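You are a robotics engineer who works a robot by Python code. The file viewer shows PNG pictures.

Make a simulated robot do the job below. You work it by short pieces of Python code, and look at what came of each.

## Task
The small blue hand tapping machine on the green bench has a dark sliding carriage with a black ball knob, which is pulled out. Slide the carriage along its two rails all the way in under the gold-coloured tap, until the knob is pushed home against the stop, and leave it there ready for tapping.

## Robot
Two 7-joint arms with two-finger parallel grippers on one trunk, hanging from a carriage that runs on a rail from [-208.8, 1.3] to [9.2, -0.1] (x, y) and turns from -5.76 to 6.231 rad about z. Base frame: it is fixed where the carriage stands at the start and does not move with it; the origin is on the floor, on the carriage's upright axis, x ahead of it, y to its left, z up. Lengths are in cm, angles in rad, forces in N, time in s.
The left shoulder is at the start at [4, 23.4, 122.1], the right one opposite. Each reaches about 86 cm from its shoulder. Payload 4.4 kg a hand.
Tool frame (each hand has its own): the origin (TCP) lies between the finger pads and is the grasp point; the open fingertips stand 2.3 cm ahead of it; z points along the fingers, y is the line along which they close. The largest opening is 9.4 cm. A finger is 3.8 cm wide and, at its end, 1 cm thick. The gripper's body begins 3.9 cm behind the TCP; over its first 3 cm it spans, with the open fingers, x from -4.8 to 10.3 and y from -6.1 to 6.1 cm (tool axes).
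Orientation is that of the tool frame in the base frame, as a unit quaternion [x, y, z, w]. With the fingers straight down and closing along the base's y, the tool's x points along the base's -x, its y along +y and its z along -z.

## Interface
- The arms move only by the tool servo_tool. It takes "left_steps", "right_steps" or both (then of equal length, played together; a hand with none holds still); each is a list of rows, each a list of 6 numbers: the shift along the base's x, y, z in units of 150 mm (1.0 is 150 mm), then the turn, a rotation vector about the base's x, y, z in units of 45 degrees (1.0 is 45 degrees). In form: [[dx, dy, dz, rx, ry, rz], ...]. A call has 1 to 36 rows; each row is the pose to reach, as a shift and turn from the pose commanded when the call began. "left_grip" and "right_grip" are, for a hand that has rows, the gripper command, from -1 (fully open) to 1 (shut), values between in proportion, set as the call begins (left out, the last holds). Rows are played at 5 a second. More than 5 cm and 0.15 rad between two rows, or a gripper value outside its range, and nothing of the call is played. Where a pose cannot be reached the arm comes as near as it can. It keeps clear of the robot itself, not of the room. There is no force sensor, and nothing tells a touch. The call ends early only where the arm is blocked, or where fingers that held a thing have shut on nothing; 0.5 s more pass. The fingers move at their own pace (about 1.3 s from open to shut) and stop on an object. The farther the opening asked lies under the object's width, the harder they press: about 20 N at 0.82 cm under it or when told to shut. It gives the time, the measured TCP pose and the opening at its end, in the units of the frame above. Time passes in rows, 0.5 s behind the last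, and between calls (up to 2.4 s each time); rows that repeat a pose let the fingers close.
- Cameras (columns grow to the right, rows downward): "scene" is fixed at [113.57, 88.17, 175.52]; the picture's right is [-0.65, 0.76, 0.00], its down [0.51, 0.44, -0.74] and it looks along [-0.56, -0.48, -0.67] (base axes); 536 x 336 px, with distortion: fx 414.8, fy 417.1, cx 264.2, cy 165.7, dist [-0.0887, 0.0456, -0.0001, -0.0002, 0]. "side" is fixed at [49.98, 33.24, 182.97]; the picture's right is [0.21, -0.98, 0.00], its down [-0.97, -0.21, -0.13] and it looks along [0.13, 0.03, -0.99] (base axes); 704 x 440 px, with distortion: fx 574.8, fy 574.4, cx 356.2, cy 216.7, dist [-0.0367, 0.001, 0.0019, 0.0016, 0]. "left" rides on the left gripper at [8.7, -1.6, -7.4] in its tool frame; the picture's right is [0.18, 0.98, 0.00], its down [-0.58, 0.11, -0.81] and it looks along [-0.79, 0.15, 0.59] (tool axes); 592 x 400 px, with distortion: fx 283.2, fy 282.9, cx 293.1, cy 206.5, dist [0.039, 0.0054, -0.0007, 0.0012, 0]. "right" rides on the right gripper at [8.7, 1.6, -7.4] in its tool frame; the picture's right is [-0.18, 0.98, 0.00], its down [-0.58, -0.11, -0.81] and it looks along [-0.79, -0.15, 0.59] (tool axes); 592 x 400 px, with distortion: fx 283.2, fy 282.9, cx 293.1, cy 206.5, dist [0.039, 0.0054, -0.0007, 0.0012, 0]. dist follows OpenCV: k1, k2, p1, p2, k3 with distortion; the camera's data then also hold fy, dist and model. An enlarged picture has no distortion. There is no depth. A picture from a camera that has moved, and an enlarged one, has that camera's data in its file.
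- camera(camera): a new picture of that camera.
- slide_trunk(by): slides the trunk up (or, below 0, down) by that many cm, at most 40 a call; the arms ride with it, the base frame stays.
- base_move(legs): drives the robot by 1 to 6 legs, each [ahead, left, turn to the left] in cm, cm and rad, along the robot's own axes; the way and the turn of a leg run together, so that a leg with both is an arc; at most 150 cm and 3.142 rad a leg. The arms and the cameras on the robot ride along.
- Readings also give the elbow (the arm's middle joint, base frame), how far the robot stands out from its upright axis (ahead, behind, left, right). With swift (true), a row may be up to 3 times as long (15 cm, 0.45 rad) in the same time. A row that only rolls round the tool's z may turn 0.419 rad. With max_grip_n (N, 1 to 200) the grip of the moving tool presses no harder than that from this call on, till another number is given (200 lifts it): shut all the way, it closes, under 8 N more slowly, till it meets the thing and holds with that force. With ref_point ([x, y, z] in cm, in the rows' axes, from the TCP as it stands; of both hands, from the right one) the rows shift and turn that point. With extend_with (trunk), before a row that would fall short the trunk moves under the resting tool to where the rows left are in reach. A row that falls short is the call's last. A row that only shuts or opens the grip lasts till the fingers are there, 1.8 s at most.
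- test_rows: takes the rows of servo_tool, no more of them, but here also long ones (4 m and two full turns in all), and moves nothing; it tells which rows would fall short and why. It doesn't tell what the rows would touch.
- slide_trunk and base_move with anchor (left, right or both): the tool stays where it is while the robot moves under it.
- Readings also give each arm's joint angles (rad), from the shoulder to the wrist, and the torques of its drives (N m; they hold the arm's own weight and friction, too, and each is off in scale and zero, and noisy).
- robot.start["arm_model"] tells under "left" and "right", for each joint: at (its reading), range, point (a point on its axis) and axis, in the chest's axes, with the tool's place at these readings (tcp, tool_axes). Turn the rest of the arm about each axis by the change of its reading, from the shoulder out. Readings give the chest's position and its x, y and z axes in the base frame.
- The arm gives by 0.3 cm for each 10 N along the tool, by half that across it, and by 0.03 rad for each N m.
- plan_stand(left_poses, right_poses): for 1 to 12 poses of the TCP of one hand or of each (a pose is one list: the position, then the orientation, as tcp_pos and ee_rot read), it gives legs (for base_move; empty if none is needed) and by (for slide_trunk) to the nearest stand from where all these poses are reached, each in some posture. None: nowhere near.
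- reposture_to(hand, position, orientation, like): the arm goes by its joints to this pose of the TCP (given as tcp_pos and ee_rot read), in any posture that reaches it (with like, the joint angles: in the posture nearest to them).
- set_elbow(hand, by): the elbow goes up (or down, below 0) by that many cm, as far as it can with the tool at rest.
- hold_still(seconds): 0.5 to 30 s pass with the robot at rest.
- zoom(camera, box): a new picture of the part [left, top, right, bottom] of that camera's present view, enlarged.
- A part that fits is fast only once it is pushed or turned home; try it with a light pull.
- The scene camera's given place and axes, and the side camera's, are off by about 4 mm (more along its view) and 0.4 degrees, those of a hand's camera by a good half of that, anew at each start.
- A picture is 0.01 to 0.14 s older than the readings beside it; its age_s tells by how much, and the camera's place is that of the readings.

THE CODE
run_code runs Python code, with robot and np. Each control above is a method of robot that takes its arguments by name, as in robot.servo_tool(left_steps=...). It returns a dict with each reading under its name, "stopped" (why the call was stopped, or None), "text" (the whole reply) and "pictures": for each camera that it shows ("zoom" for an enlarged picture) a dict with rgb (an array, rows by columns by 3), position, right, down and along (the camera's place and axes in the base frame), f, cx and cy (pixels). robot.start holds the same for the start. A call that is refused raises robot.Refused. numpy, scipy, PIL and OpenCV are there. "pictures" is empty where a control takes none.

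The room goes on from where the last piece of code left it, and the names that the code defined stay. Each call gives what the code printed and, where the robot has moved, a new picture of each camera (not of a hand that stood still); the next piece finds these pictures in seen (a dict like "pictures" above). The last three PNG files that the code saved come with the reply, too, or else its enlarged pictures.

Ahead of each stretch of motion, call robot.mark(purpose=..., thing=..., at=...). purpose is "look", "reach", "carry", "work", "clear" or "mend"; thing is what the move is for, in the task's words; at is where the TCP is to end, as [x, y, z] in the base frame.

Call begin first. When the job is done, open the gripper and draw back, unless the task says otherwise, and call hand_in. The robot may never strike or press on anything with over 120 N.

Request:
begin()

```text
The code runs in /workdir/runs/start0.
time_s: 0.0
left_tcp_pos: [32.67, 46.12, 112.83]
left_ee_rot: [0.0, 1.0, 0.0, 0.0]
left_grip_width: 9.41
left_joint angles: [-0.07, 1.377, 0.436, 2.21, 1.63, -1.979, 0.602]
left_joint torques: [7.43, 15.51, 7.11, -0.47, 0.15, 0.3, 0.07]
left_elbow: [6.32, 60.38, 115.76]
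right_tcp_pos: [51.51, 6.47, 116.64]
right_ee_rot: [0.0, 1.0, 0.0, 0.0]
right_grip_width: 9.43
right_joint angles: [1.464, 0.028, -1.105, 1.429, 1.384, -2.011, 1.335]
right_joint torques: [19.82, -0.13, 9.7, 3.87, 0.42, -0.1, -0.05]
right_elbow: [41.44, -21.79, 119.39]
trunk travel left (down, up): [-35.8, 41.2]
robot x, y, heading: [0.52, 0.25, 0.001]
stands out: [56.1, 9.4, 68.0, 30.4]
chest position: [-0.11, 0.04, 122.17]
chest axes: [[1.0, 0.0, 0.0], [0.0, 1.0, 0.0], [0.0, 0.0, 1.0]]
at 0 s; pictures: scene, right, left, side
```

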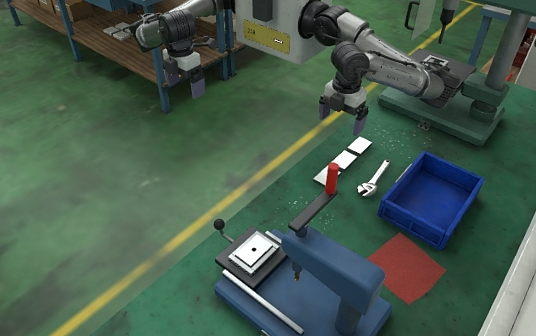

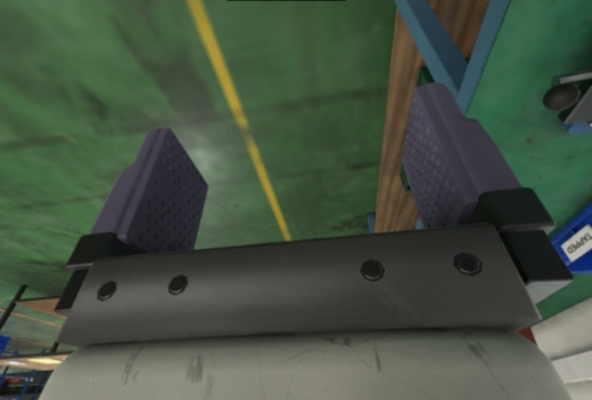

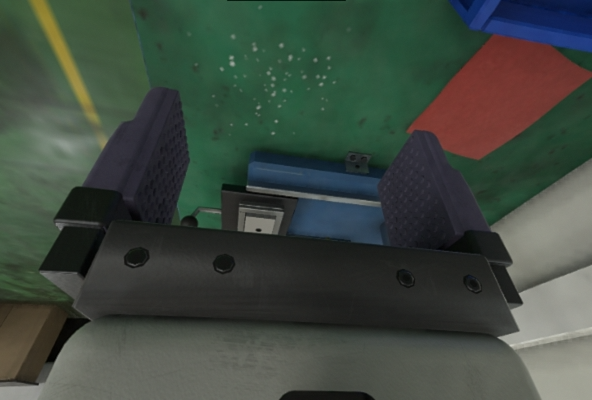

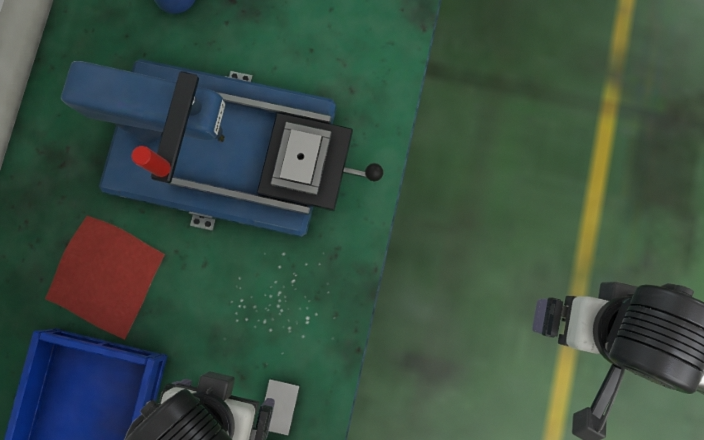

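```python
from PIL import Image
import cv2
print(robot.start.keys())
print({k:(v if k!='rgb' else v.shape) for k,v in robot.start['pictures']['side'].items()})
z1=robot.zoom(camera='side',box=[240,90,400,230])
z2=robot.zoom(camera='scene',box=[195,195,330,310])
z3=robot.zoom(camera='side',box=[40,30,420,260])
for i,z in enumerate([z1,z2,z3]):
    p=z['pictures']['zoom']; print({k:(v if k!='rgb' else v.shape) for k,v in p.items()})
    Image.fromarray(p['rgb']).save(f'z{i}.png')
```

```text
dict_keys(['stopped', 'text', 'time_s', 'left_tcp_pos', 'left_ee_rot', 'left_grip_width', 'left_joint angles', 'left_joint torques', 'left_elbow', 'right_tcp_pos', 'right_ee_rot', 'right_grip_width', 'right_joint angles', 'right_joint torques', 'right_elbow', 'trunk travel left (down, up)', 'robot x, y, heading', 'stands out', 'chest position', 'chest axes', 'pictures', 'arm_model'])
{'position': array([ 49.98,  33.24, 182.97]), 'right': array([ 0.2119, -0.9773,  0.    ]), 'down': array([-0.9688, -0.2101, -0.1313]), 'along': array([ 0.1283,  0.0278, -0.9913]), 'f': 574.8, 'cx': 356.2, 'cy': 216.7, 'fy': 574.4, 'dist': array([-0.0367,  0.001 ,  0.0019,  0.0016,  0.    ]), 'model': 'radial', 'age_s': 0.035, 'rgb': (440, 704, 3)}
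{'position': array([ 49.98,  33.24, 182.97]), 'right': array([ 0.2119, -0.9773,  0.    ]), 'down': array([-0.9688, -0.2101, -0.1313]), 'along': array([ 0.1283,  0.0278, -0.9913]), 'f': 1802.4, 'cx': 466.3, 'cy': 399.7, 'age_s': 0.035, 'rgb': (442, 704, 3)}
{'position': array([113.57,  88.17, 175.52]), 'right': array([-0.6492,  0.7606,  0.    ]), 'down': array([ 0.51  ,  0.4353, -0.7419]), 'along': array([-0.5643, -0.4816, -0.6705]), 'f': 1184.2, 'cx': 272.8, 'cy': -83.2, 'age_s': 0.02, 'rgb': (332, 536, 3)}
{'position': array([ 49.98,  33.24, 182.97]), 'right': array([ 0.2119, -0.9773,  0.    ]), 'down': array([-0.9688, -0.2101, -0.1313]), 'along': array([ 0.1283,  0.0278, -0.9913]), 'f': 1046.6, 'cx': 587.3, 'cy': 354.9, 'age_s': 0.035, 'rgb': (442, 704, 3)}
at 0 s; pictures: z0.png, z1.png, z2.png
```

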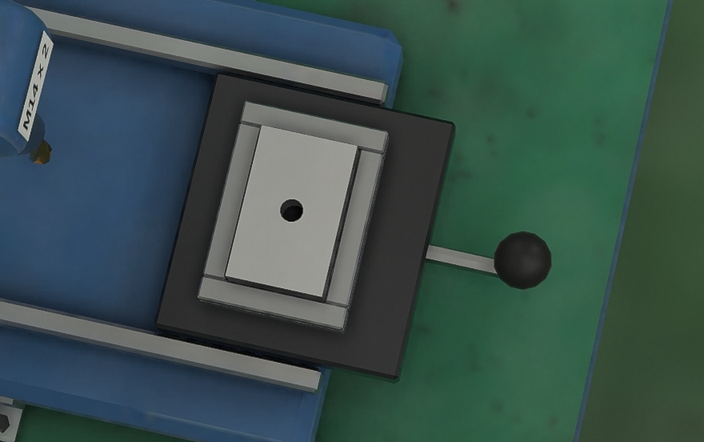

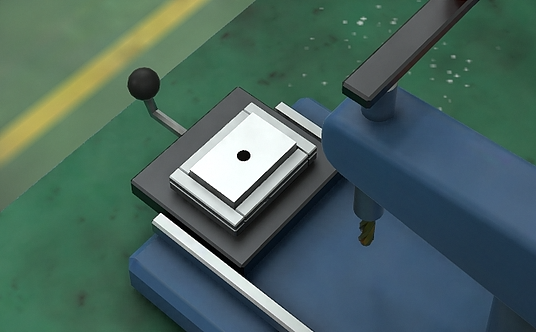

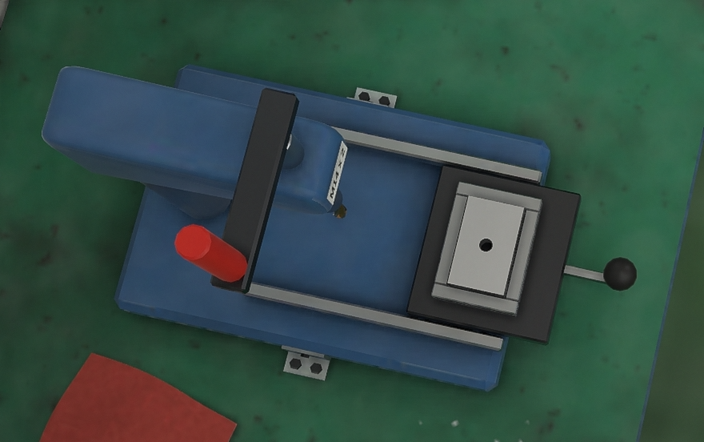

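```python
def ray(p,u,v):
    if 'dist' in p:
        K=np.array([[p['f'],0,p['cx']],[0,p.get('fy',p['f']),p['cy']],[0,0,1]])
        x,y=cv2.undistortPoints(np.array([[[u,v]]],float),K,np.array(p['dist']))[0,0]
    else:
        x,y=(u-p['cx'])/p['f'],(v-p['cy'])/p['f']
    d=np.array(p['along'])+x*np.array(p['right'])+y*np.array(p['down'])
    return np.array(p['position'],float),d/np.linalg.norm(d)
def tri(*rs):
    A=np.zeros((3,3));b=np.zeros(3)
    for o,d in rs:
        M=np.eye(3)-np.outer(d,d);A+=M;b+=M@o
    X=np.linalg.solve(A,b)
    return X.round(2),[round(float(np.linalg.norm(np.cross(X-o,d))),2) for o,d in rs]
def onz(r,z):
    o,d=r; return (o+d*(z-o[2])/d[2]).round(2)
def proj(p,X):
    v=np.array(X,float)-p['position']; x=v@p['right']/(v@p['along']); y=v@p['down']/(v@p['along'])
    if 'dist' in p:
        k1,k2,p1,p2,k3=p['dist']; r2=x*x+y*y; s=1+k1*r2+k2*r2*r2
        x,y=x*s+2*p1*x*y+p2*(r2+2*x*x),y*s+p1*(r2+2*y*y)+2*p2*x*y
    return np.array([p['cx']+p['f']*x,p['cy']+p.get('fy',p['f'])*y]).round(1)
A=z1['pictures']['zoom'];B=z2['pictures']['zoom'];C=z3['pictures']['zoom']
P=robot.start['pictures']
print('knob',tri(ray(A,523,260),ray(B,143.5,83)), tri(ray(A,523,260),ray(B,143.5,83),ray(P['right'],561,97)))
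print('hole',tri(ray(A,291.5,210),ray(B,243.5,155.5)))
print('tap tip',tri(ray(A,44,160),ray(B,365,245)))
print('carr front corner +x',tri(ray(A,454,123),ray(B,131,181)))
print('carr front corner -x',tri(ray(A,398,378),ray(B,238,87)))
print('carr back corner +x',tri(ray(A,217,74),ray(B,243,268)))
print('rail end +x',tri(ray(A,386,86),ray(B,153,221)))
print('rail end -x',tri(ray(A,317,389),ray(B,283,102)))
print('handle end',tri(ray(C,297,95),ray(B,344,83)))
print('red top',tri(ray(C,193,241),ray(P['scene'],334,166)))
for pts in [[(50,15),(384,86)],[(0,303),(319,373)]]:
    a,b=[onz(ray(A,*q),86) for q in pts]; print(a,b,(a-b)/np.linalg.norm(a-b))
z4=robot.zoom(camera='scene',box=[200,205,270,265])
z5=robot.zoom(camera='left',box=[160,130,400,260])
z6=robot.zoom(camera='right',box=[510,50,592,150])
for i,z in enumerate([z4,z5,z6]):
    p=z['pictures']['zoom']
    Image.fromarray(p['rgb']).save(f'z{i}.png')
```

```text
knob (array([69.  , 34.62, 93.43]), [0.22, 0.22]) (array([68.74, 34.76, 93.28]), [0.52, 0.06, 0.59])
hole (array([69.07, 46.66, 93.35]), [0.21, 0.21])
tap tip (array([69.07, 59.65, 93.  ]), [0.14, 0.14])
carr front corner +x (array([75.95, 39.77, 90.81]), [0.26, 0.26])
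carr front corner -x (array([62.13, 39.72, 90.56]), [0.25, 0.25])
carr back corner +x (array([75.95, 52.59, 90.71]), [0.25, 0.25])
rail end +x (array([77.33, 43.75, 90.28]), [0.25, 0.25])
rail end -x (array([60.66, 43.8 , 90.26]), [0.34, 0.34])
handle end (array([ 71.93,  58.49, 114.59]), [0.27, 0.27])
red top (array([ 59.56,  59.69, 121.57]), [0.16, 0.16])
[78.78 63.28 86.  ] [78.74 44.15 86.  ] [0.00209095 0.99999781 0.        ]
[62.34 62.   86.  ] [62.26 44.1  86.  ] [0.00446923 0.99999001 0.        ]
at 0 s; pictures: z0.png, z1.png, z2.png
```

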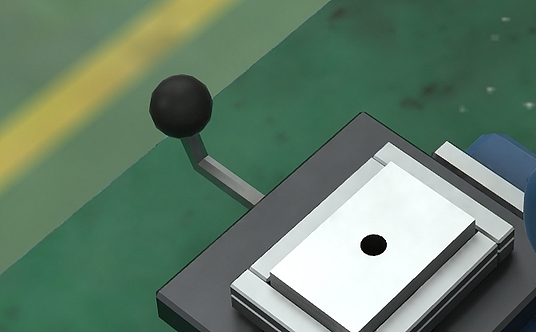

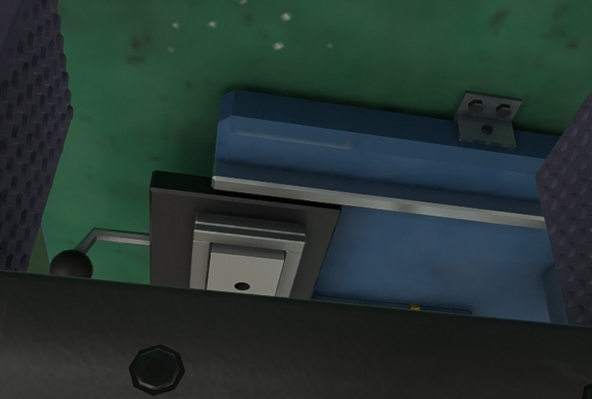

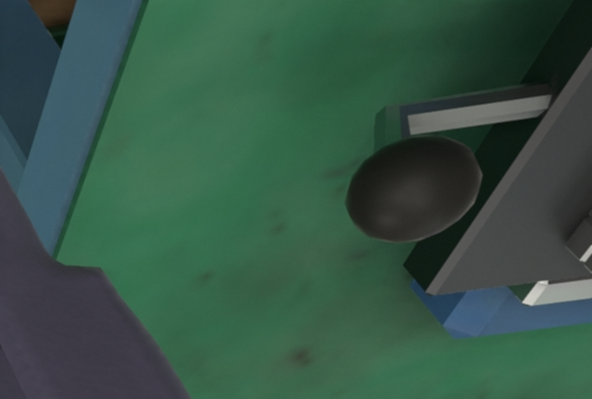

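```python
from scipy.spatial.transform import Rotation as R
import pprint
pprint.pprint(robot.start['arm_model']['left'])
E=z5['pictures']['zoom'];F=z6['pictures']['zoom'];D=z4['pictures']['zoom']
print('knob',tri(ray(A,523,260),ray(D,181,106),ray(E,71,268),ray(F,413,189)))
print('knob',tri(ray(E,71,268),ray(F,413,189)))
print('hole',tri(ray(A,291.5,210),ray(D,373,245),ray(E,242,286)))
print('bend',tri(ray(D,201,167),ray(E,93,233),ray(F,392,118)))
print('bracket',tri(ray(C,283,374),ray(E,523,97)))
print('head label',tri(ray(C,343,140),ray(B,324,140)), onz(ray(C,345,142),105),onz(ray(C,345,142),108))
def rows_to(p0,R0,p1,R1,n):
    rv=(R1*R0.inv()).as_rotvec()
    return [list((np.array(p1)-p0)*t/15)+list(rv*t/(np.pi/4)) for t in np.linspace(0,1,n+1)[1:]]
p0=np.array(robot.start['left_tcp_pos']);R0=R.from_quat(robot.start['left_ee_rot'])
K0=np.array([69,34.6,93.4])
for name,R1 in dict(down=R0,fwd20=R.from_euler('y',-20,degrees=True)*R0,fwd35=R.from_euler('y',-35,degrees=True)*R0,
   yaw90=R.from_euler('z',90,degrees=True)*R0,yaw90t=R.from_euler('zx',[90,30],degrees=True)*R0,yawm90t=R.from_euler('zx',[-90,40],degrees=True)*R0).items():
    r=rows_to(p0,R0,K0,R1,1)+rows_to(p0,R0,K0+[0,13.5,0],R1,1)
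    print(name,R1.as_matrix().round(2).T.tolist(),robot.test_rows(left_steps=r)['text'])
```

```text
{'at': [-0.06912, 1.37637, 0.43616, 2.20924, 1.63049, -1.97903, 0.60196],
 'axis': [[0.0, -1.0, 0.0],
          [0.9976, 0.0, -0.069],
          [0.0133, -0.9812, 0.1928],
          [0.36, -0.1751, -0.9164],
          [-0.7571, 0.5191, -0.3966],
          [-0.5657, -0.8246, 0.0005],
          [0.0007, 0.0002, 1.0]],
 'point': [[4.0, 16.14, 0.0],
           [4.0, 23.43, 0.0],
           [3.85, 34.46, -2.16],
           [6.42, 60.43, -6.12],
           [16.01, 57.64, -1.82],
           [32.77, 46.15, 6.96],
           [32.76, 46.15, 1.46]],
 'range': [[-1.15192, 2.96706],
           [-0.40143, 2.56563],
           [-2.56563, 2.56563],
           [0.03491, 2.51327],
           [-2.86234, 2.86234],
           [-2.00713, 2.00713],
           [-3.00197, 3.00197]],
 'slides': [False, False, False, False, False, False, False],
 'tcp': [32.75, 46.15, -9.24],
 'tool_axes': [[-1.0, -0.0007, 0.0007],
               [-0.0007, 1.0, -0.0002],
               [-0.0007, -0.0002, -1.0]]}
knob (array([68.68, 34.64, 93.12]), [0.56, 0.05, 0.35, 0.61])
knob (array([67.77, 34.59, 93.59]), [0.13, 0.13])
hole (array([69.  , 46.56, 92.98]), [0.28, 0.24, 0.16])
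bend (array([68.49, 35.68, 89.73]), [0.37, 0.43, 0.5])
bracket (array([54.84, 63.94, 84.13]), [0.05, 0.05])
head label (array([ 71.73,  56.98, 106.96]), [0.22, 0.22]) [ 72.32  57.23 105.  ] [ 71.46  56.31 108.  ]
down [[-1.0, 0.0, 0.0], [0.0, 1.0, 0.0], [0.0, 0.0, -1.0]] left hand would fall short: row 1, 2 (row 1: joint 1, 2 at its end (1 is at the shoulder); short by 9.6 cm and 0.0 rad; the last pose is in reach with the trunk moved by -5.0 cm; with extend_with the robot looks for a place from which the rows are in reach)
fwd20 [[-0.94, 0.0, -0.34], [0.0, 1.0, 0.0], [0.34, 0.0, -0.94]] left hand would fall short: row 1, 2 (row 1: joint 1, 2 at its end (1 is at the shoulder); short by 6.2 cm and 0.035 rad; another posture of the arm reaches the last pose; with extend_with the robot looks for a place from which the rows are in reach)
fwd35 [[-0.82, 0.0, -0.57], [0.0, 1.0, 0.0], [0.57, 0.0, -0.82]] left hand would fall short: row 1, 2 (row 1: joint 1, 2 at its end (1 is at the shoulder); short by 4.7 cm and 0.07 rad; another posture of the arm reaches the last pose; with extend_with the robot looks for a place from which the rows are in reach)
yaw90 [[-0.0, -1.0, -0.0], [-1.0, 0.0, 0.0], [0.0, 0.0, -1.0]] left hand would fall short: row 1, 2 (row 1: joint 1, 2 at its end (1 is at the shoulder); short by 9.6 cm and 0.349 rad; the last pose is in reach with the trunk moved by -5.0 cm; with extend_with the robot looks for a place from which the rows are in reach)
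yaw90t [[-0.0, -0.87, -0.5], [-1.0, 0.0, 0.0], [0.0, 0.5, -0.87]] left hand would fall short: row 1, 2 (row 1: joint 1, 2 at its end (1 is at the shoulder); short by 11.0 cm and 0.419 rad; another posture of the arm reaches the last pose; with extend_with the robot looks for a place from which the rows are in reach)
yawm90t [[-0.0, 0.77, 0.64], [1.0, 0.0, 0.0], [0.0, 0.64, -0.77]] left hand would fall short: row 1, 2 (row 1: joint 1, 2 at its end (1 is at the shoulder); short by 14.3 cm and 0.559 rad; another posture of the arm reaches the last pose; with extend_with the robot looks for a place from which the rows are in reach)
at 0 s; pictures: scene, side
```

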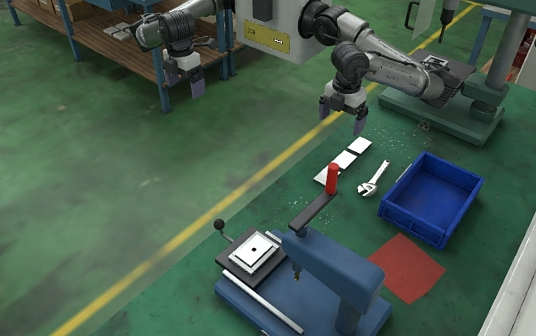

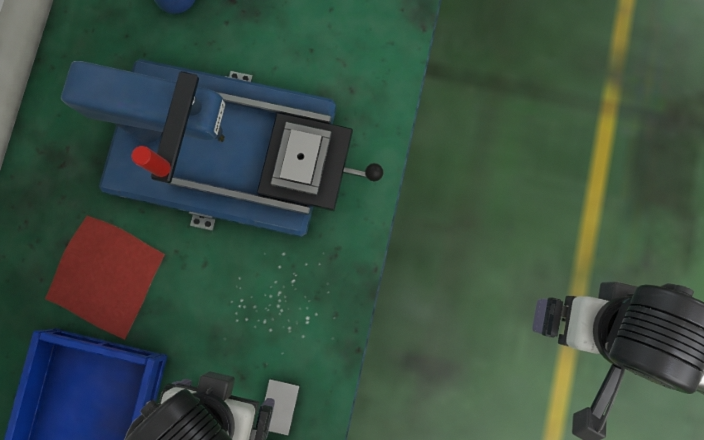

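```python
M=robot.start['arm_model']['left']; chest=np.array(robot.start['chest position'])
def fk(q,ch=chest):
    Rr=np.eye(3);t=np.zeros(3);pts=[]
    for i in range(7):
        a=np.array(M['axis'][i]);a=a/np.linalg.norm(a);p=np.array(M['point'][i])
        pts.append(Rr@p+t+ch)
        Q=R.from_rotvec(a*(q[i]-M['at'][i])).as_matrix()
        t=Rr@(p-Q@p)+t;Rr=Rr@Q
    return Rr@np.array(M['tcp'])+t+ch,Rr@np.array(M['tool_axes']).T,np.array(pts)
def mk(p0,R0,poses):
    return [[float(x) for x in list((np.array(p)-p0)/15)+list((Q*R0.inv()).as_rotvec()/(np.pi/4))] for p,Q in poses]
def sm(t): 
    t=np.clip(t,0,1);return t*t*(3-2*t)
def path(R1,back=8,n=20,rf=0.7):
    zt=R1.apply([0,0,1]); pre=K0-back*zt
    c1=p0+[8,-6,-2]; c2=pre-6*zt
    rv=(R1*R0.inv()).as_rotvec();out=[]
    for t in np.linspace(0,1,n+1)[1:]:
        s=0.5*t+0.5*sm(t)
        p=(1-s)**3*p0+3*(1-s)**2*s*c1+3*(1-s)*s*s*c2+s**3*pre
        out.append((p,R.from_rotvec(rv*min(1,t/rf))*R0))
    return out
cands=dict(fwd30=R.from_euler('y',-30,degrees=True)*R0,fwd40=R.from_euler('y',-40,degrees=True)*R0,
  fwd30s15=R.from_euler('yx',[-30,15],degrees=True)*R0,fwd40z15=R.from_euler('yz',[-40,15],degrees=True)*R0,fwd35z25=R.from_euler('yz',[-35,25],degrees=True)*R0)
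for name,R1 in cands.items():
    ps=path(R1)+[(K0,R1),(K0+[0,7,0],R1),(K0+[0,14,0],R1)]
    r=robot.test_rows(left_steps=mk(p0,R0,ps)); print(name,r['text'])
print(r.keys())
```

```text
fwd30 left hand would fall short: row 21, 22, 23 (row 21: joint 1, 2 at its end (1 is at the shoulder); short by 4.7 cm and 0.0 rad; another posture of the arm reaches the last pose; with extend_with the robot looks for a place from which the rows are in reach)
fwd40 left hand would fall short: row 21, 22, 23 (row 21: joint 1, 2 at its end (1 is at the shoulder); short by 4.1 cm and 0.0 rad; another posture of the arm reaches the last pose; with extend_with the robot looks for a place from which the rows are in reach)
fwd30s15 left hand would fall short: row 21, 22, 23 (row 21: joint 1, 2 at its end (1 is at the shoulder); short by 7.0 cm and 0.0 rad; another posture of the arm reaches the last pose; with extend_with the robot looks for a place from which the rows are in reach)
fwd40z15 left hand would fall short: row 21, 22, 23 (row 21: joint 1, 2 at its end (1 is at the shoulder); short by 5.5 cm and 0.0 rad; another posture of the arm reaches the last pose; with extend_with the robot looks for a place from which the rows are in reach)
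fwd35z25 left hand would fall short: row 21, 22, 23 (row 21: joint 1, 2 at its end (1 is at the shoulder); short by 7.2 cm and 0.0 rad; another posture of the arm reaches the last pose; with extend_with the robot looks for a place from which the rows are in reach)
dict_keys(['stopped', 'text', 'left hand would fall short', 'pictures'])
at 0 s; pictures: scene, side
```

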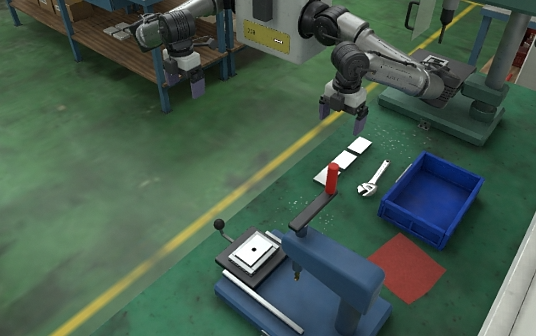

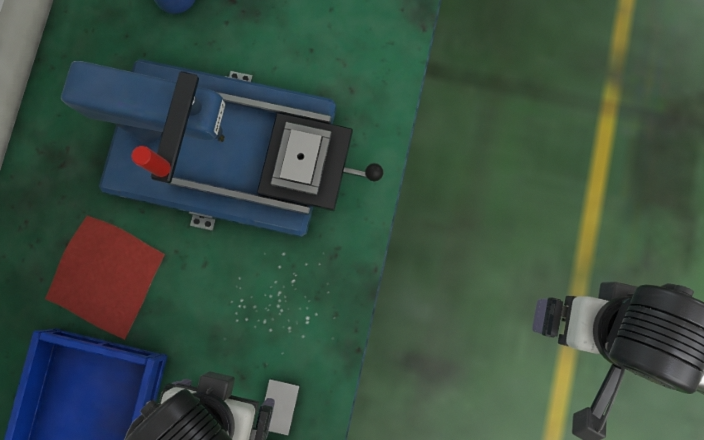

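```python
from scipy.optimize import least_squares
lo,hi=np.array(M['range']).T;q0=np.array(M['at'])
def ik(p,Q,qs,ez=None,ch=chest):
    def f(q):
        t,Rm,pts=fk(q,ch)
        e=list(t-p)+list(30*(R.from_matrix(Rm)*Q.inv()).as_rotvec())+list(0.02*(q-qs))
        if ez is not None:e.append(0.1*(pts[3][2]-ez))
        return e
    s=least_squares(f,np.clip(qs,lo+.01,hi-.01),bounds=(lo,hi));return s.x,np.linalg.norm(s.fun[:6])
np.set_printoptions(precision=2,suppress=True,linewidth=160)
for name in ['fwd30','fwd40','fwd40z15','fwd35z25']:
    R1=cands[name];zt=R1.apply([0,0,1]);print(name)
    qs=np.array([1.0,0.9,-0.7,1.3,1.6,-1.2,0.5])
    for p in [K0-7*zt,K0,K0+[0,13.5,0]]:
        qs,e=ik(p,R1,qs,108);t,_,pts=fk(qs);print('  ',p,qs,round(e,3),'elb',pts[3],'wr',pts[5])
R1=cands['fwd40z15'];zt=R1.apply([0,0,1])
q1,e=ik(K0-7*zt,R1,np.array([1.0,0.9,-0.7,1.3,1.6,-1.2,0.5]),108)
for s in np.linspace(0,1,11):
    t,Rm,pts=fk(q0+(q1-q0)*s);print(round(s,1),t,'elb',pts[3],'wr',pts[5],'cam',t+Rm@[8.7,-1.6,-7.4])
def path2(R1,c1d,back=7,n=20,rf=0.5,up=0):
    zt=R1.apply([0,0,1]); pre=K0-back*zt
    c1=p0+c1d; c2=pre-4*zt+[-5,0,up]
    rv=(R1*R0.inv()).as_rotvec();out=[]
    for t in np.linspace(0,1,n+1)[1:]:
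        s=0.5*t+0.5*sm(t)
        p=(1-s)**3*p0+3*(1-s)**2*s*c1+3*(1-s)*s*s*c2+s**3*pre
        out.append((p,R.from_rotvec(rv*min(1,t/rf))*R0))
    return out
for c1d in [[8,-6,-12],[10,-15,-10],[20,-5,-12],[5,-20,-5]]:
  for rf in [0.35,1.0]:
    ps=path2(R1,np.array(c1d),rf=rf)+[(K0,R1),(K0+[0,7,0],R1),(K0+[0,14,0],R1)]
    print(c1d,rf,robot.test_rows(left_steps=mk(p0,R0,ps))['text'][:150])
```

```text
fwd30
   [65.5  34.6  99.46] [ 0.97  0.79 -0.86  1.51  0.87 -1.33  0.53] 0.0 elb [ 28.25  48.34 108.  ] wr [ 57.41  34.6  113.5 ]
   [69.  34.6 93.4] [ 1.03  0.72 -1.04  1.28  0.9  -1.12  0.5 ] 0.0 elb [ 30.31  46.13 108.  ] wr [ 60.91  34.6  107.43]
   [69.  48.1 93.4] [ 0.97  0.79 -0.82  1.04  1.02 -1.08  0.1 ] 0.0 elb [ 28.21  48.37 108.  ] wr [ 60.91  48.1  107.43]
fwd40
   [64.5  34.6  98.76] [ 0.92  0.87 -0.93  1.63  0.76 -1.13  0.67] 0.0 elb [ 25.74  50.57 108.  ] wr [ 54.09  34.6  111.18]
   [69.  34.6 93.4] [ 1.    0.78 -1.1   1.37  0.78 -0.95  0.64] 0.0 elb [ 28.76  47.82 108.  ] wr [ 58.59  34.6  105.82]
   [69.  48.1 93.4] [ 0.93  0.86 -0.9   1.15  1.01 -0.86  0.21] 0.0 elb [ 26.04  50.32 108.  ] wr [ 58.59  48.1  105.82]
fwd40z15
   [64.65 33.44 98.76] [ 0.97  0.82 -0.99  1.64  0.61 -1.3   0.99] 0.0 elb [ 27.62  48.93 108.  ] wr [ 54.6   30.74 111.18]
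   [69.  34.6 93.4] [ 1.03  0.74 -1.14  1.38  0.62 -1.09  0.97] 0.0 elb [ 29.85  46.66 108.  ] wr [ 58.95  31.9  105.81]
   [69.  48.1 93.4] [ 0.94  0.85 -0.94  1.19  0.77 -0.94  0.62] 0.0 elb [ 26.62  49.83 108.  ] wr [ 58.95  45.4  105.82]
fwd35z25
   [65.36 32.9  99.13] [ 1.01  0.74 -0.98  1.56  0.62 -1.46  1.09] 0.0 elb [ 29.82  46.69 108.  ] wr [ 56.95  28.97 112.41]
   [69.  34.6 93.4] [ 1.05  0.69 -1.12  1.32  0.63 -1.24  1.07] 0.0 elb [ 31.23  45.01 108.  ] wr [ 60.59  30.67 106.67]
   [69.  48.1 93.4] [ 0.98  0.79 -0.92  1.14  0.72 -1.1   0.75] 0.0 elb [ 28.19  48.39 108.  ] wr [ 60.59  44.17 106.68]
0.0 [ 32.64  46.19 112.93] elb [  6.31  60.47 116.05] wr [ 32.66  46.19 129.13] cam [ 23.95  44.59 120.34]
0.1 [ 35.41  46.74 110.55] elb [  7.18  59.98 113.87] wr [ 34.43  47.25 126.71] cam [ 26.48  44.5  117.49]
0.2 [ 38.36  46.9  108.12] elb [  8.46  59.31 111.84] wr [ 36.42  47.69 124.19] cam [ 29.27  44.05 114.62]
0.3 [ 41.46  46.6  105.75] elb [ 10.12  58.49 110.04] wr [ 38.61  47.45 121.67] cam [ 32.26  43.2  111.8 ]
0.4 [ 44.7   45.84 103.53] elb [ 12.11  57.51 108.53] wr [ 40.98  46.53 119.28] cam [ 35.39  41.93 109.11]
0.5 [ 48.04  44.6  101.59] elb [ 14.39  56.38 107.38] wr [ 43.44  44.96 117.11] cam [ 38.6   40.28 106.6 ]
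0.6 [ 51.44  42.94 100.01] elb [ 16.89  55.11 106.61] wr [ 45.93  42.81 115.24] cam [ 41.83  38.29 104.35]
0.7 [54.85 40.91 98.89] elb [ 19.53  53.72 106.28] wr [ 48.36  40.18 113.71] cam [ 45.01  36.05 102.41]
0.8 [58.22 38.6  98.28] elb [ 22.25  52.21 106.4 ] wr [ 50.64  37.2  112.53] cam [ 48.12  33.66 100.83]
0.9 [61.5  36.08 98.23] elb [ 24.97  50.61 106.97] wr [ 52.74  34.   111.69] cam [51.13 31.25 99.62]
1.0 [64.65 33.44 98.76] elb [ 27.62  48.93 108.  ] wr [ 54.6   30.74 111.18] cam [54.04 28.93 98.84]
[8, -6, -12] 0.35 every row is in reach
[8, -6, -12] 1.0 left hand would fall short: row 21, 22, 23 (row 21: joint 1, 2 at its end (1 is at the shoulder); short by 5.5 cm and 0.0 rad; another posture of the 
[10, -15, -10] 0.35 left hand would fall short: row 21, 22, 23 (row 21: joint 1, 2 at its end (1 is at the shoulder); short by 5.5 cm and 0.0 rad; another posture of the 
[10, -15, -10] 1.0 left hand would fall short: row 21, 22, 23 (row 21: joint 1, 2 at its end (1 is at the shoulder); short by 5.5 cm and 0.0 rad; another posture of the 
[20, -5, -12] 0.35 left hand would fall short: row 21, 22, 23 (row 21: joint 1, 2 at its end (1 is at the shoulder); short by 5.5 cm and 0.0 rad; another posture of the 
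[20, -5, -12] 1.0 left hand would fall short: row 21, 22, 23 (row 21: joint 1, 2 at its end (1 is at the shoulder); short by 5.5 cm and 0.0 rad; another posture of the 
[5, -20, -5] 0.35 left hand would fall short: row 21, 22, 23 (row 21: joint 1, 2 at its end (1 is at the shoulder); short by 5.5 cm and 0.0 rad; another posture of the 
[5, -20, -5] 1.0 left hand would fall short: row 21, 22, 23 (row 21: joint 1, 2 at its end (1 is at the shoulder); short by 5.5 cm and 0.0 rad; another posture of the
at 0 s; pictures: scene, side
```

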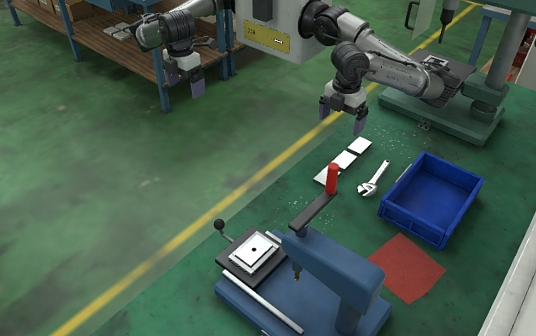

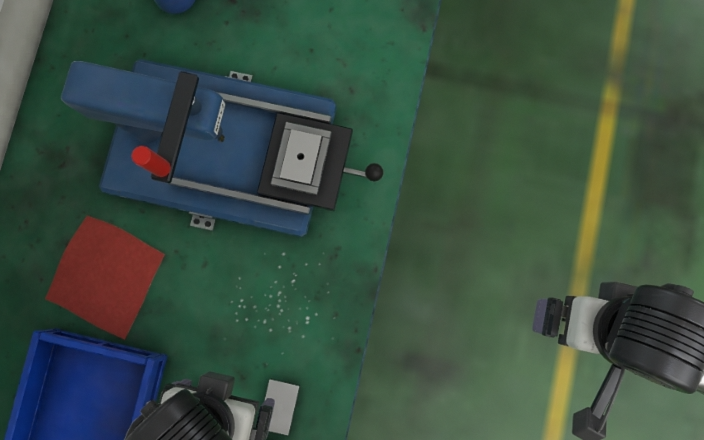

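```python
R1=cands['fwd30'];zt=R1.apply([0,0,1])
K0=np.array([68.9,34.6,93.3])
pre=K0-8*zt
q1,e=ik(pre,R1,np.array([1.0,0.8,-0.86,1.5,0.87,-1.3,0.5]),108)
print(q1,e)
for s in np.linspace(0,1,6):
    t,Rm,pts=fk(q0+(q1-q0)*s);print(round(s,1),t,'elb',pts[3])
robot.mark(purpose='reach',thing='black ball knob of the carriage',at=[float(x) for x in pre])
r=robot.reposture_to(hand='left',position=[float(x) for x in pre],orientation=[float(x) for x in R1.as_quat()],like=[float(x) for x in q1])
print(r['text'])
```

```text
[ 0.96  0.8  -0.84  1.54  0.87 -1.35  0.54] 1.84376174647021e-06
0.0 [ 32.64  46.19 112.93] elb [  6.31  60.47 116.05]
0.2 [ 38.19  46.99 108.83] elb [  8.43  59.3  111.8 ]
0.4 [ 44.48  46.12 104.78] elb [ 12.12  57.47 108.45]
0.6 [ 51.29  43.44 101.57] elb [ 16.97  55.03 106.51]
0.8 [58.22 39.37 99.89] elb [ 22.45  52.05 106.32]
1.0 [ 64.9   34.6  100.23] elb [ 27.94  48.63 108.  ]
time_s: 2.7
left_tcp_pos: [65.01, 34.56, 100.3]
left_ee_rot: [-0.001, 0.966, 0.0, 0.259]
left_grip_width: 9.41
left_joint angles: [0.949, 0.791, -0.813, 1.546, 0.866, -1.367, 0.529]
left_joint torques: [19.12, 5.66, 8.19, 3.29, -0.19, 0.76, -0.01]
left_elbow: [28.13, 48.75, 107.7]
right_tcp_pos: [51.53, 6.46, 116.65]
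right_ee_rot: [0.0, 1.0, 0.0, 0.0]
right_grip_width: 9.43
right_joint angles: [1.464, 0.026, -1.105, 1.429, 1.384, -2.011, 1.335]
right_joint torques: [20.75, 0.07, 9.01, 3.32, 0.51, 0.03, -0.06]
right_elbow: [41.7, -21.55, 119.38]
trunk travel left (down, up): [-35.8, 41.2]
robot x, y, heading: [0.52, 0.25, 0.001]
stands out: [67.8, 9.4, 56.8, 30.4]
chest position: [-0.09, 0.04, 122.13]
chest axes: [[1.0, 0.0, 0.0002], [0.0, 1.0, 0.0], [-0.0002, 0.0, 1.0]]
at 3 s; pictures: scene, left, side
```

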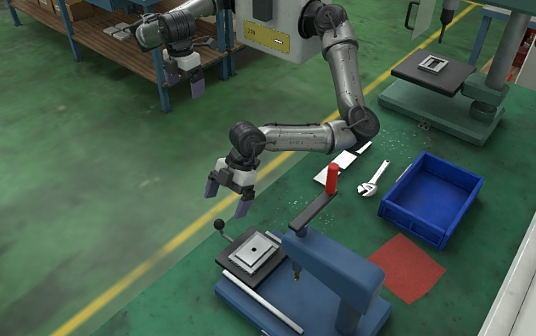

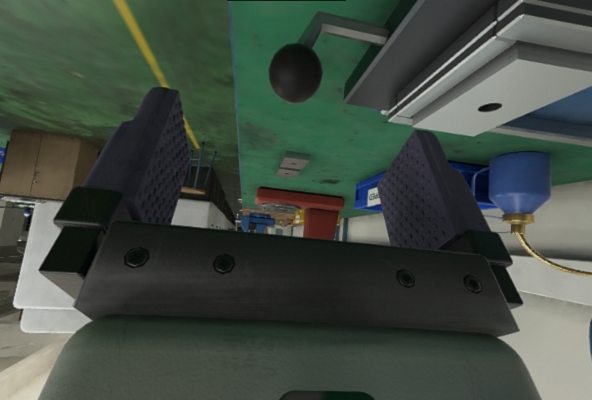

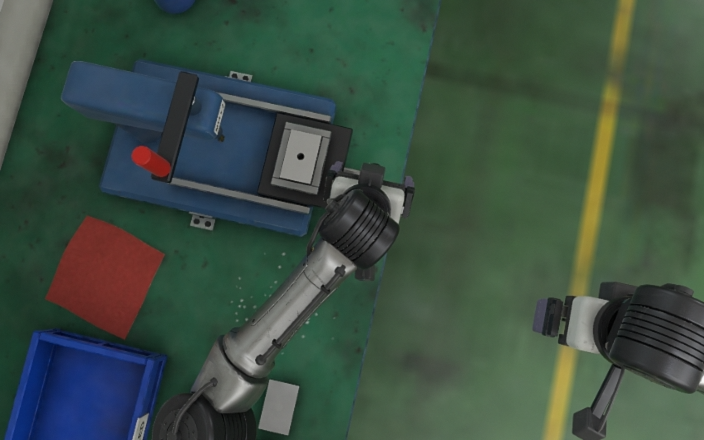

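```python
L1=seen['left'];st=r
print(proj(L1,K0))
print('hand cams',tri(ray(L1,295.5,73),ray(E,71,268)))
print('hand+side',tri(ray(L1,295.5,73),ray(A,523,260)))
print('all',tri(ray(L1,295.5,73),ray(L1,295.5,73),ray(E,71,268),ray(A,523,260),ray(D,181,106)))
print('hole',tri(ray(L1,490,107),ray(E,242,286)),tri(ray(L1,490,107),ray(A,291.5,210)))
print('bend',tri(ray(L1,321,20),ray(E,93,233)))
a=ray(L1,269,73)[1];b=ray(L1,322,73)[1];print('dia',2*np.sin(np.arccos(a@b)/2)*np.linalg.norm(K0-L1['position']))
pc=np.array(st['left_tcp_pos']);Rc=R.from_quat(st['left_ee_rot'])
G=K0-0.6*zt
print(robot.test_rows(left_steps=mk(pc,Rc,[(G,R1),(G+[0,7,0],R1),(G+[0,14,0],R1),(G+[0,13,0]-8*zt,R1),(G+[-3,3,0]-13*zt,R1)]))['text'])
zz=robot.zoom(camera='side',box=[290,130,450,290]);Z=zz['pictures']['zoom'];im=Z['rgb'].copy()
for s in (-1,1):
    u,v=proj(Z,pc+Rc.apply([0,s*5.2,2.3]));cv2.circle(im,(int(u),int(v)),3,(255,0,0),-1)
Image.fromarray(im).save('z0.png')
zz=robot.zoom(camera='scene',box=[180,150,290,250]);Z=zz['pictures']['zoom'];im=Z['rgb'].copy()
for s in (-1,1):
    u,v=proj(Z,pc+Rc.apply([0,s*5.2,2.3]));cv2.circle(im,(int(u),int(v)),3,(255,0,0),-1)
Image.fromarray(im).save('z1.png')
```

```text
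[293.3  77.5]
hand cams (array([67.68, 34.57, 93.64]), [0.11, 0.11])
hand+side (array([69.27, 34.6 , 92.8 ]), [0.14, 0.14])
all (array([68.88, 34.56, 93.01]), [0.14, 0.14, 0.33, 0.36, 0.2])
hole (array([68.29, 46.44, 93.33]), [0.07, 0.07]) (array([69.07, 46.75, 93.07]), [0.28, 0.28])
bend (array([67.33, 35.55, 90.76]), [0.11, 0.11])
dia 2.9608347121551932
every row is in reach
at 3 s; pictures: scene, side, z0.png, z1.png
```

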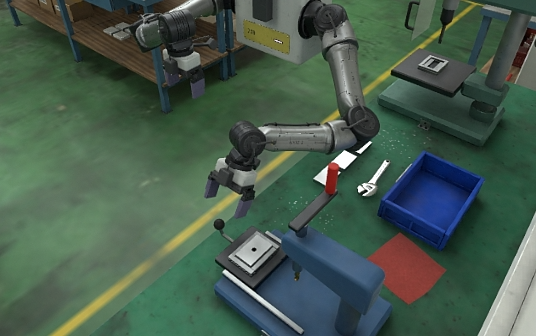

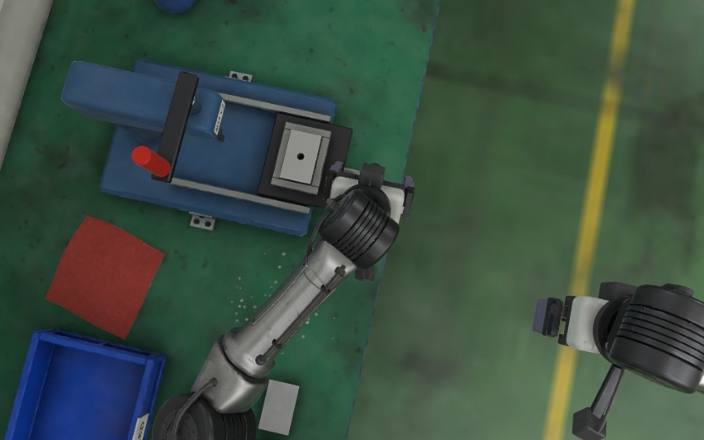

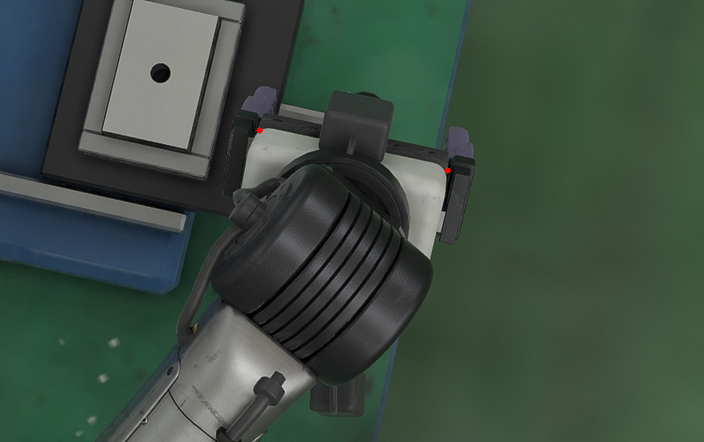

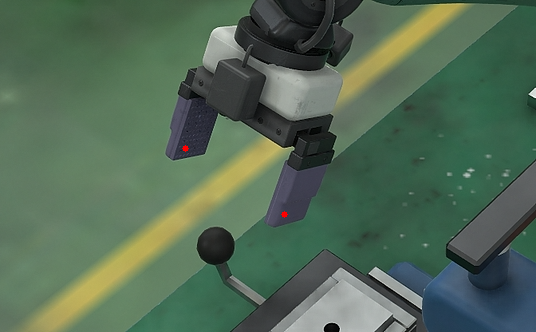

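```python
K0=np.array([68.0,34.57,93.5]);G=K0-0.6*zt
robot.mark(purpose='reach',thing='black ball knob of the carriage',at=[float(x) for x in G])
ps=[(pc+(G-pc)*sm(t),Rc) for t in np.linspace(0,1,9)[1:]]
r=robot.servo_tool(left_steps=mk(pc,Rc,ps),left_grip=-0.12)
print(r['text'])
zz=robot.zoom(camera='scene',box=[185,180,275,255])
```

```text
time_s: 4.7
left_tcp_pos: [67.43, 34.78, 93.97]
left_ee_rot: [0.0, 0.966, 0.0, 0.259]
left_grip_width: 5.3
left_joint angles: [0.908, 0.71, -0.838, 1.368, 0.812, -1.229, 0.464]
left_joint torques: [21.71, 5.4, 7.5, 3.54, -0.01, 0.67, 0.05]
left_elbow: [29.07, 46.14, 105.34]
right_tcp_pos: [51.51, 6.47, 116.64]
right_ee_rot: [0.0, 1.0, 0.0, 0.0]
right_grip_width: 9.43
right_joint angles: [1.464, 0.026, -1.105, 1.429, 1.384, -2.011, 1.335]
right_joint torques: [20.76, -0.12, 9.19, 3.13, 0.4, 0.05, -0.03]
right_elbow: [41.26, -21.78, 119.52]
left joints allow a turn about the tool's z of: [3.665, -3.84]
trunk travel left (down, up): [-35.8, 41.2]
robot x, y, heading: [0.52, 0.25, 0.001]
stands out: [70.3, 9.4, 54.3, 30.4]
chest position: [-0.12, 0.04, 122.13]
chest axes: [[1.0, 0.0, 0.0], [0.0, 1.0, 0.0], [0.0, 0.0, 1.0]]
at 5 s; pictures: scene, left, side, 037_zoom.png
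```

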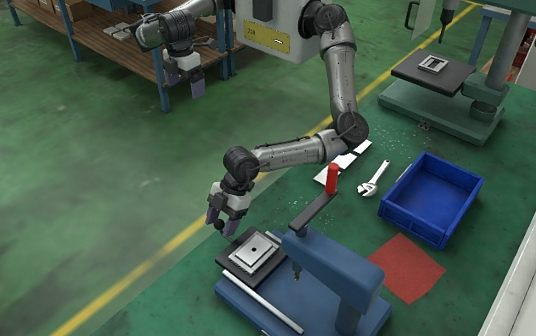

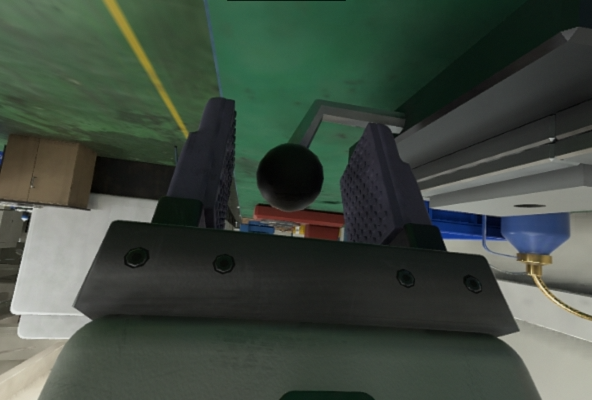

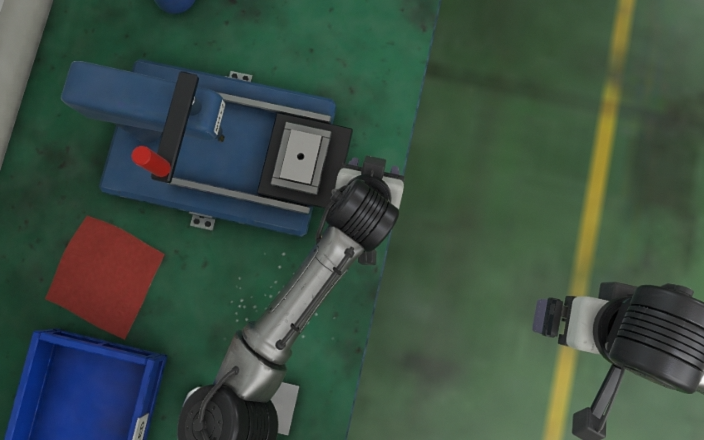

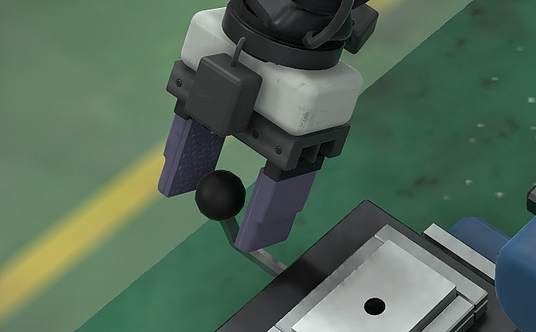

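```python
L2=r['pictures']['left'];st=r
pc=np.array(st['left_tcp_pos']);Rc=R.from_quat(st['left_ee_rot'])
Kk,e=tri(ray(L1,295.5,73),ray(L2,290,177));print(Kk,e,'in tool',Rc.inv().apply(Kk-pc))
print('bend',tri(ray(L1,321,20),ray(L2,319,107)))
print('hole',tri(ray(L1,490,107),ray(L2,527,206)))
print(robot.test_rows(left_steps=[[0,d/15,0,0,0,0] for d in (3,6,9,12,14.5)])['text'])
```

```text
Traceback (most recent call last):
  File "code9", line 2, in <module>
    L2=r['pictures']['left'];st=r
       ~~~~~~~~~~~~~^^^^^^^^
KeyError: 'left'
at 5 s; pictures: none, as the robot has not moved
```

```python
L2=robot.camera(camera='left')['pictures']['left'];st=r
pc=np.array(st['left_tcp_pos']);Rc=R.from_quat(st['left_ee_rot'])
Kk,e=tri(ray(L1,295.5,73),ray(L2,290,177));print(Kk,e,'in tool',Rc.inv().apply(Kk-pc))
print('bend',tri(ray(L1,321,20),ray(L2,319,107)))
print('hole',tri(ray(L1,490,107),ray(L2,527,206)))
print(robot.test_rows(left_steps=[[0,d/15,0,0,0,0] for d in (3,6,9,12,14.5)])['text'])
```

```text
[68.45 34.67 93.29] [0.02, 0.02] in tool [-0.54 -0.11  1.1 ]
bend (array([68.75, 35.81, 89.7 ]), [0.04, 0.04])
hole (array([68.6 , 46.67, 93.24]), [0.02, 0.02])
every row is in reach
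at 5 s; pictures: scene, side
```

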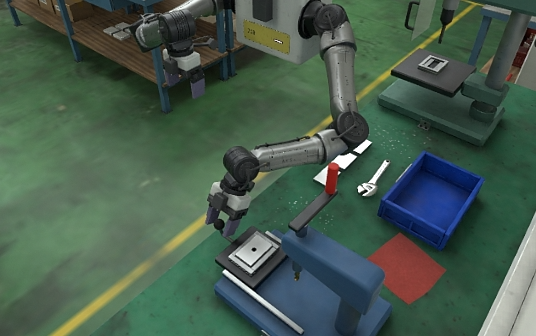

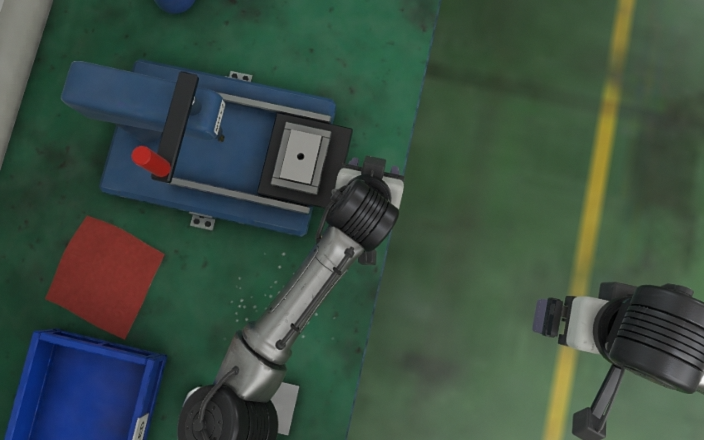

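```python
robot.mark(purpose='reach',thing='black ball knob of the carriage',at=[68.1,34.7,93.95])
r=robot.servo_tool(left_steps=[[0.6/15,0,0,0,0,0]]*3,left_grip=1)
print(r['text'])
zz=robot.zoom(camera='scene',box=[185,180,275,255])
```

```text
time_s: 5.6
left_tcp_pos: [68.24, 34.63, 94.14]
left_ee_rot: [0.0, 0.966, -0.001, 0.259]
left_grip_width: 2.99
left_joint angles: [0.92, 0.696, -0.838, 1.34, 0.812, -1.223, 0.45]
left_joint torques: [20.72, 5.8, 7.3, 3.28, -0.12, 0.5, 0.16]
left_elbow: [29.19, 45.6, 105.37]
right_tcp_pos: [51.52, 6.44, 116.64]
right_ee_rot: [0.0, 1.0, 0.0, 0.0]
right_grip_width: 9.43
right_joint angles: [1.464, 0.026, -1.105, 1.429, 1.384, -2.011, 1.335]
right_joint torques: [20.18, -0.04, 9.92, 3.61, 0.34, 0.0, -0.01]
right_elbow: [41.26, -21.78, 119.52]
left joints allow a turn about the tool's z of: [3.665, -3.84]
trunk travel left (down, up): [-35.8, 41.2]
robot x, y, heading: [0.52, 0.25, 0.001]
stands out: [70.9, 9.4, 53.9, 30.4]
chest position: [-0.11, 0.02, 122.13]
chest axes: [[1.0, -0.0001, 0.0], [0.0001, 1.0, -0.0002], [0.0, 0.0002, 1.0]]
at 6 s; pictures: scene, left, side, 043_zoom.png
```

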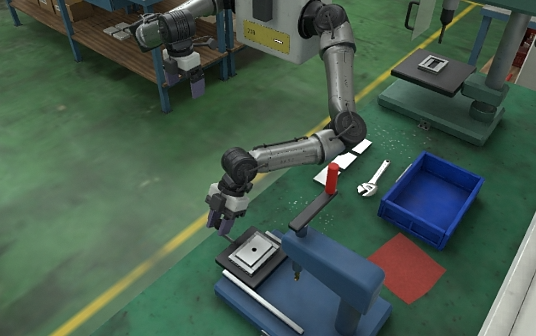

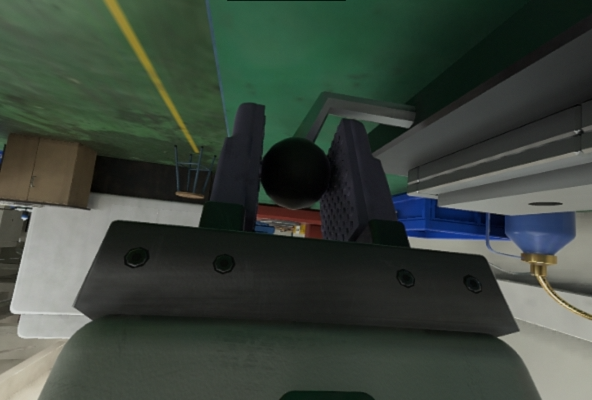

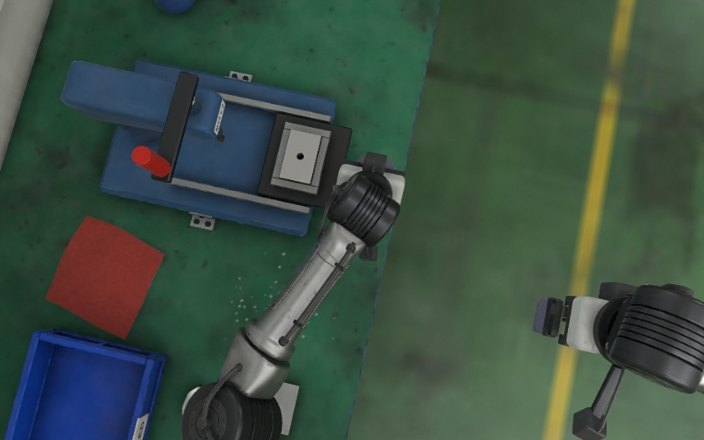

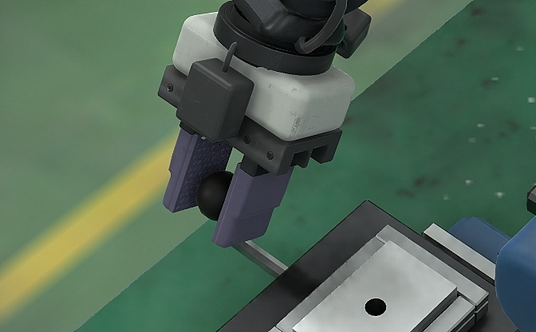

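```python
st=r
T1=robot.zoom(camera='side',box=[190,105,290,180])['pictures']['zoom']
T2=robot.zoom(camera='scene',box=[240,235,320,295])['pictures']['zoom']
T3=robot.zoom(camera='side',box=[255,115,345,200])['pictures']['zoom']
for i,p in enumerate([T1,T2,T3]):
    Image.fromarray(p['rgb']).resize((p['rgb'].shape[1]*2,p['rgb'].shape[0]*2),Image.LANCZOS).save(f'z{i}.png')
```

```text
at 6 s; pictures: z0.png, z1.png, z2.png
```

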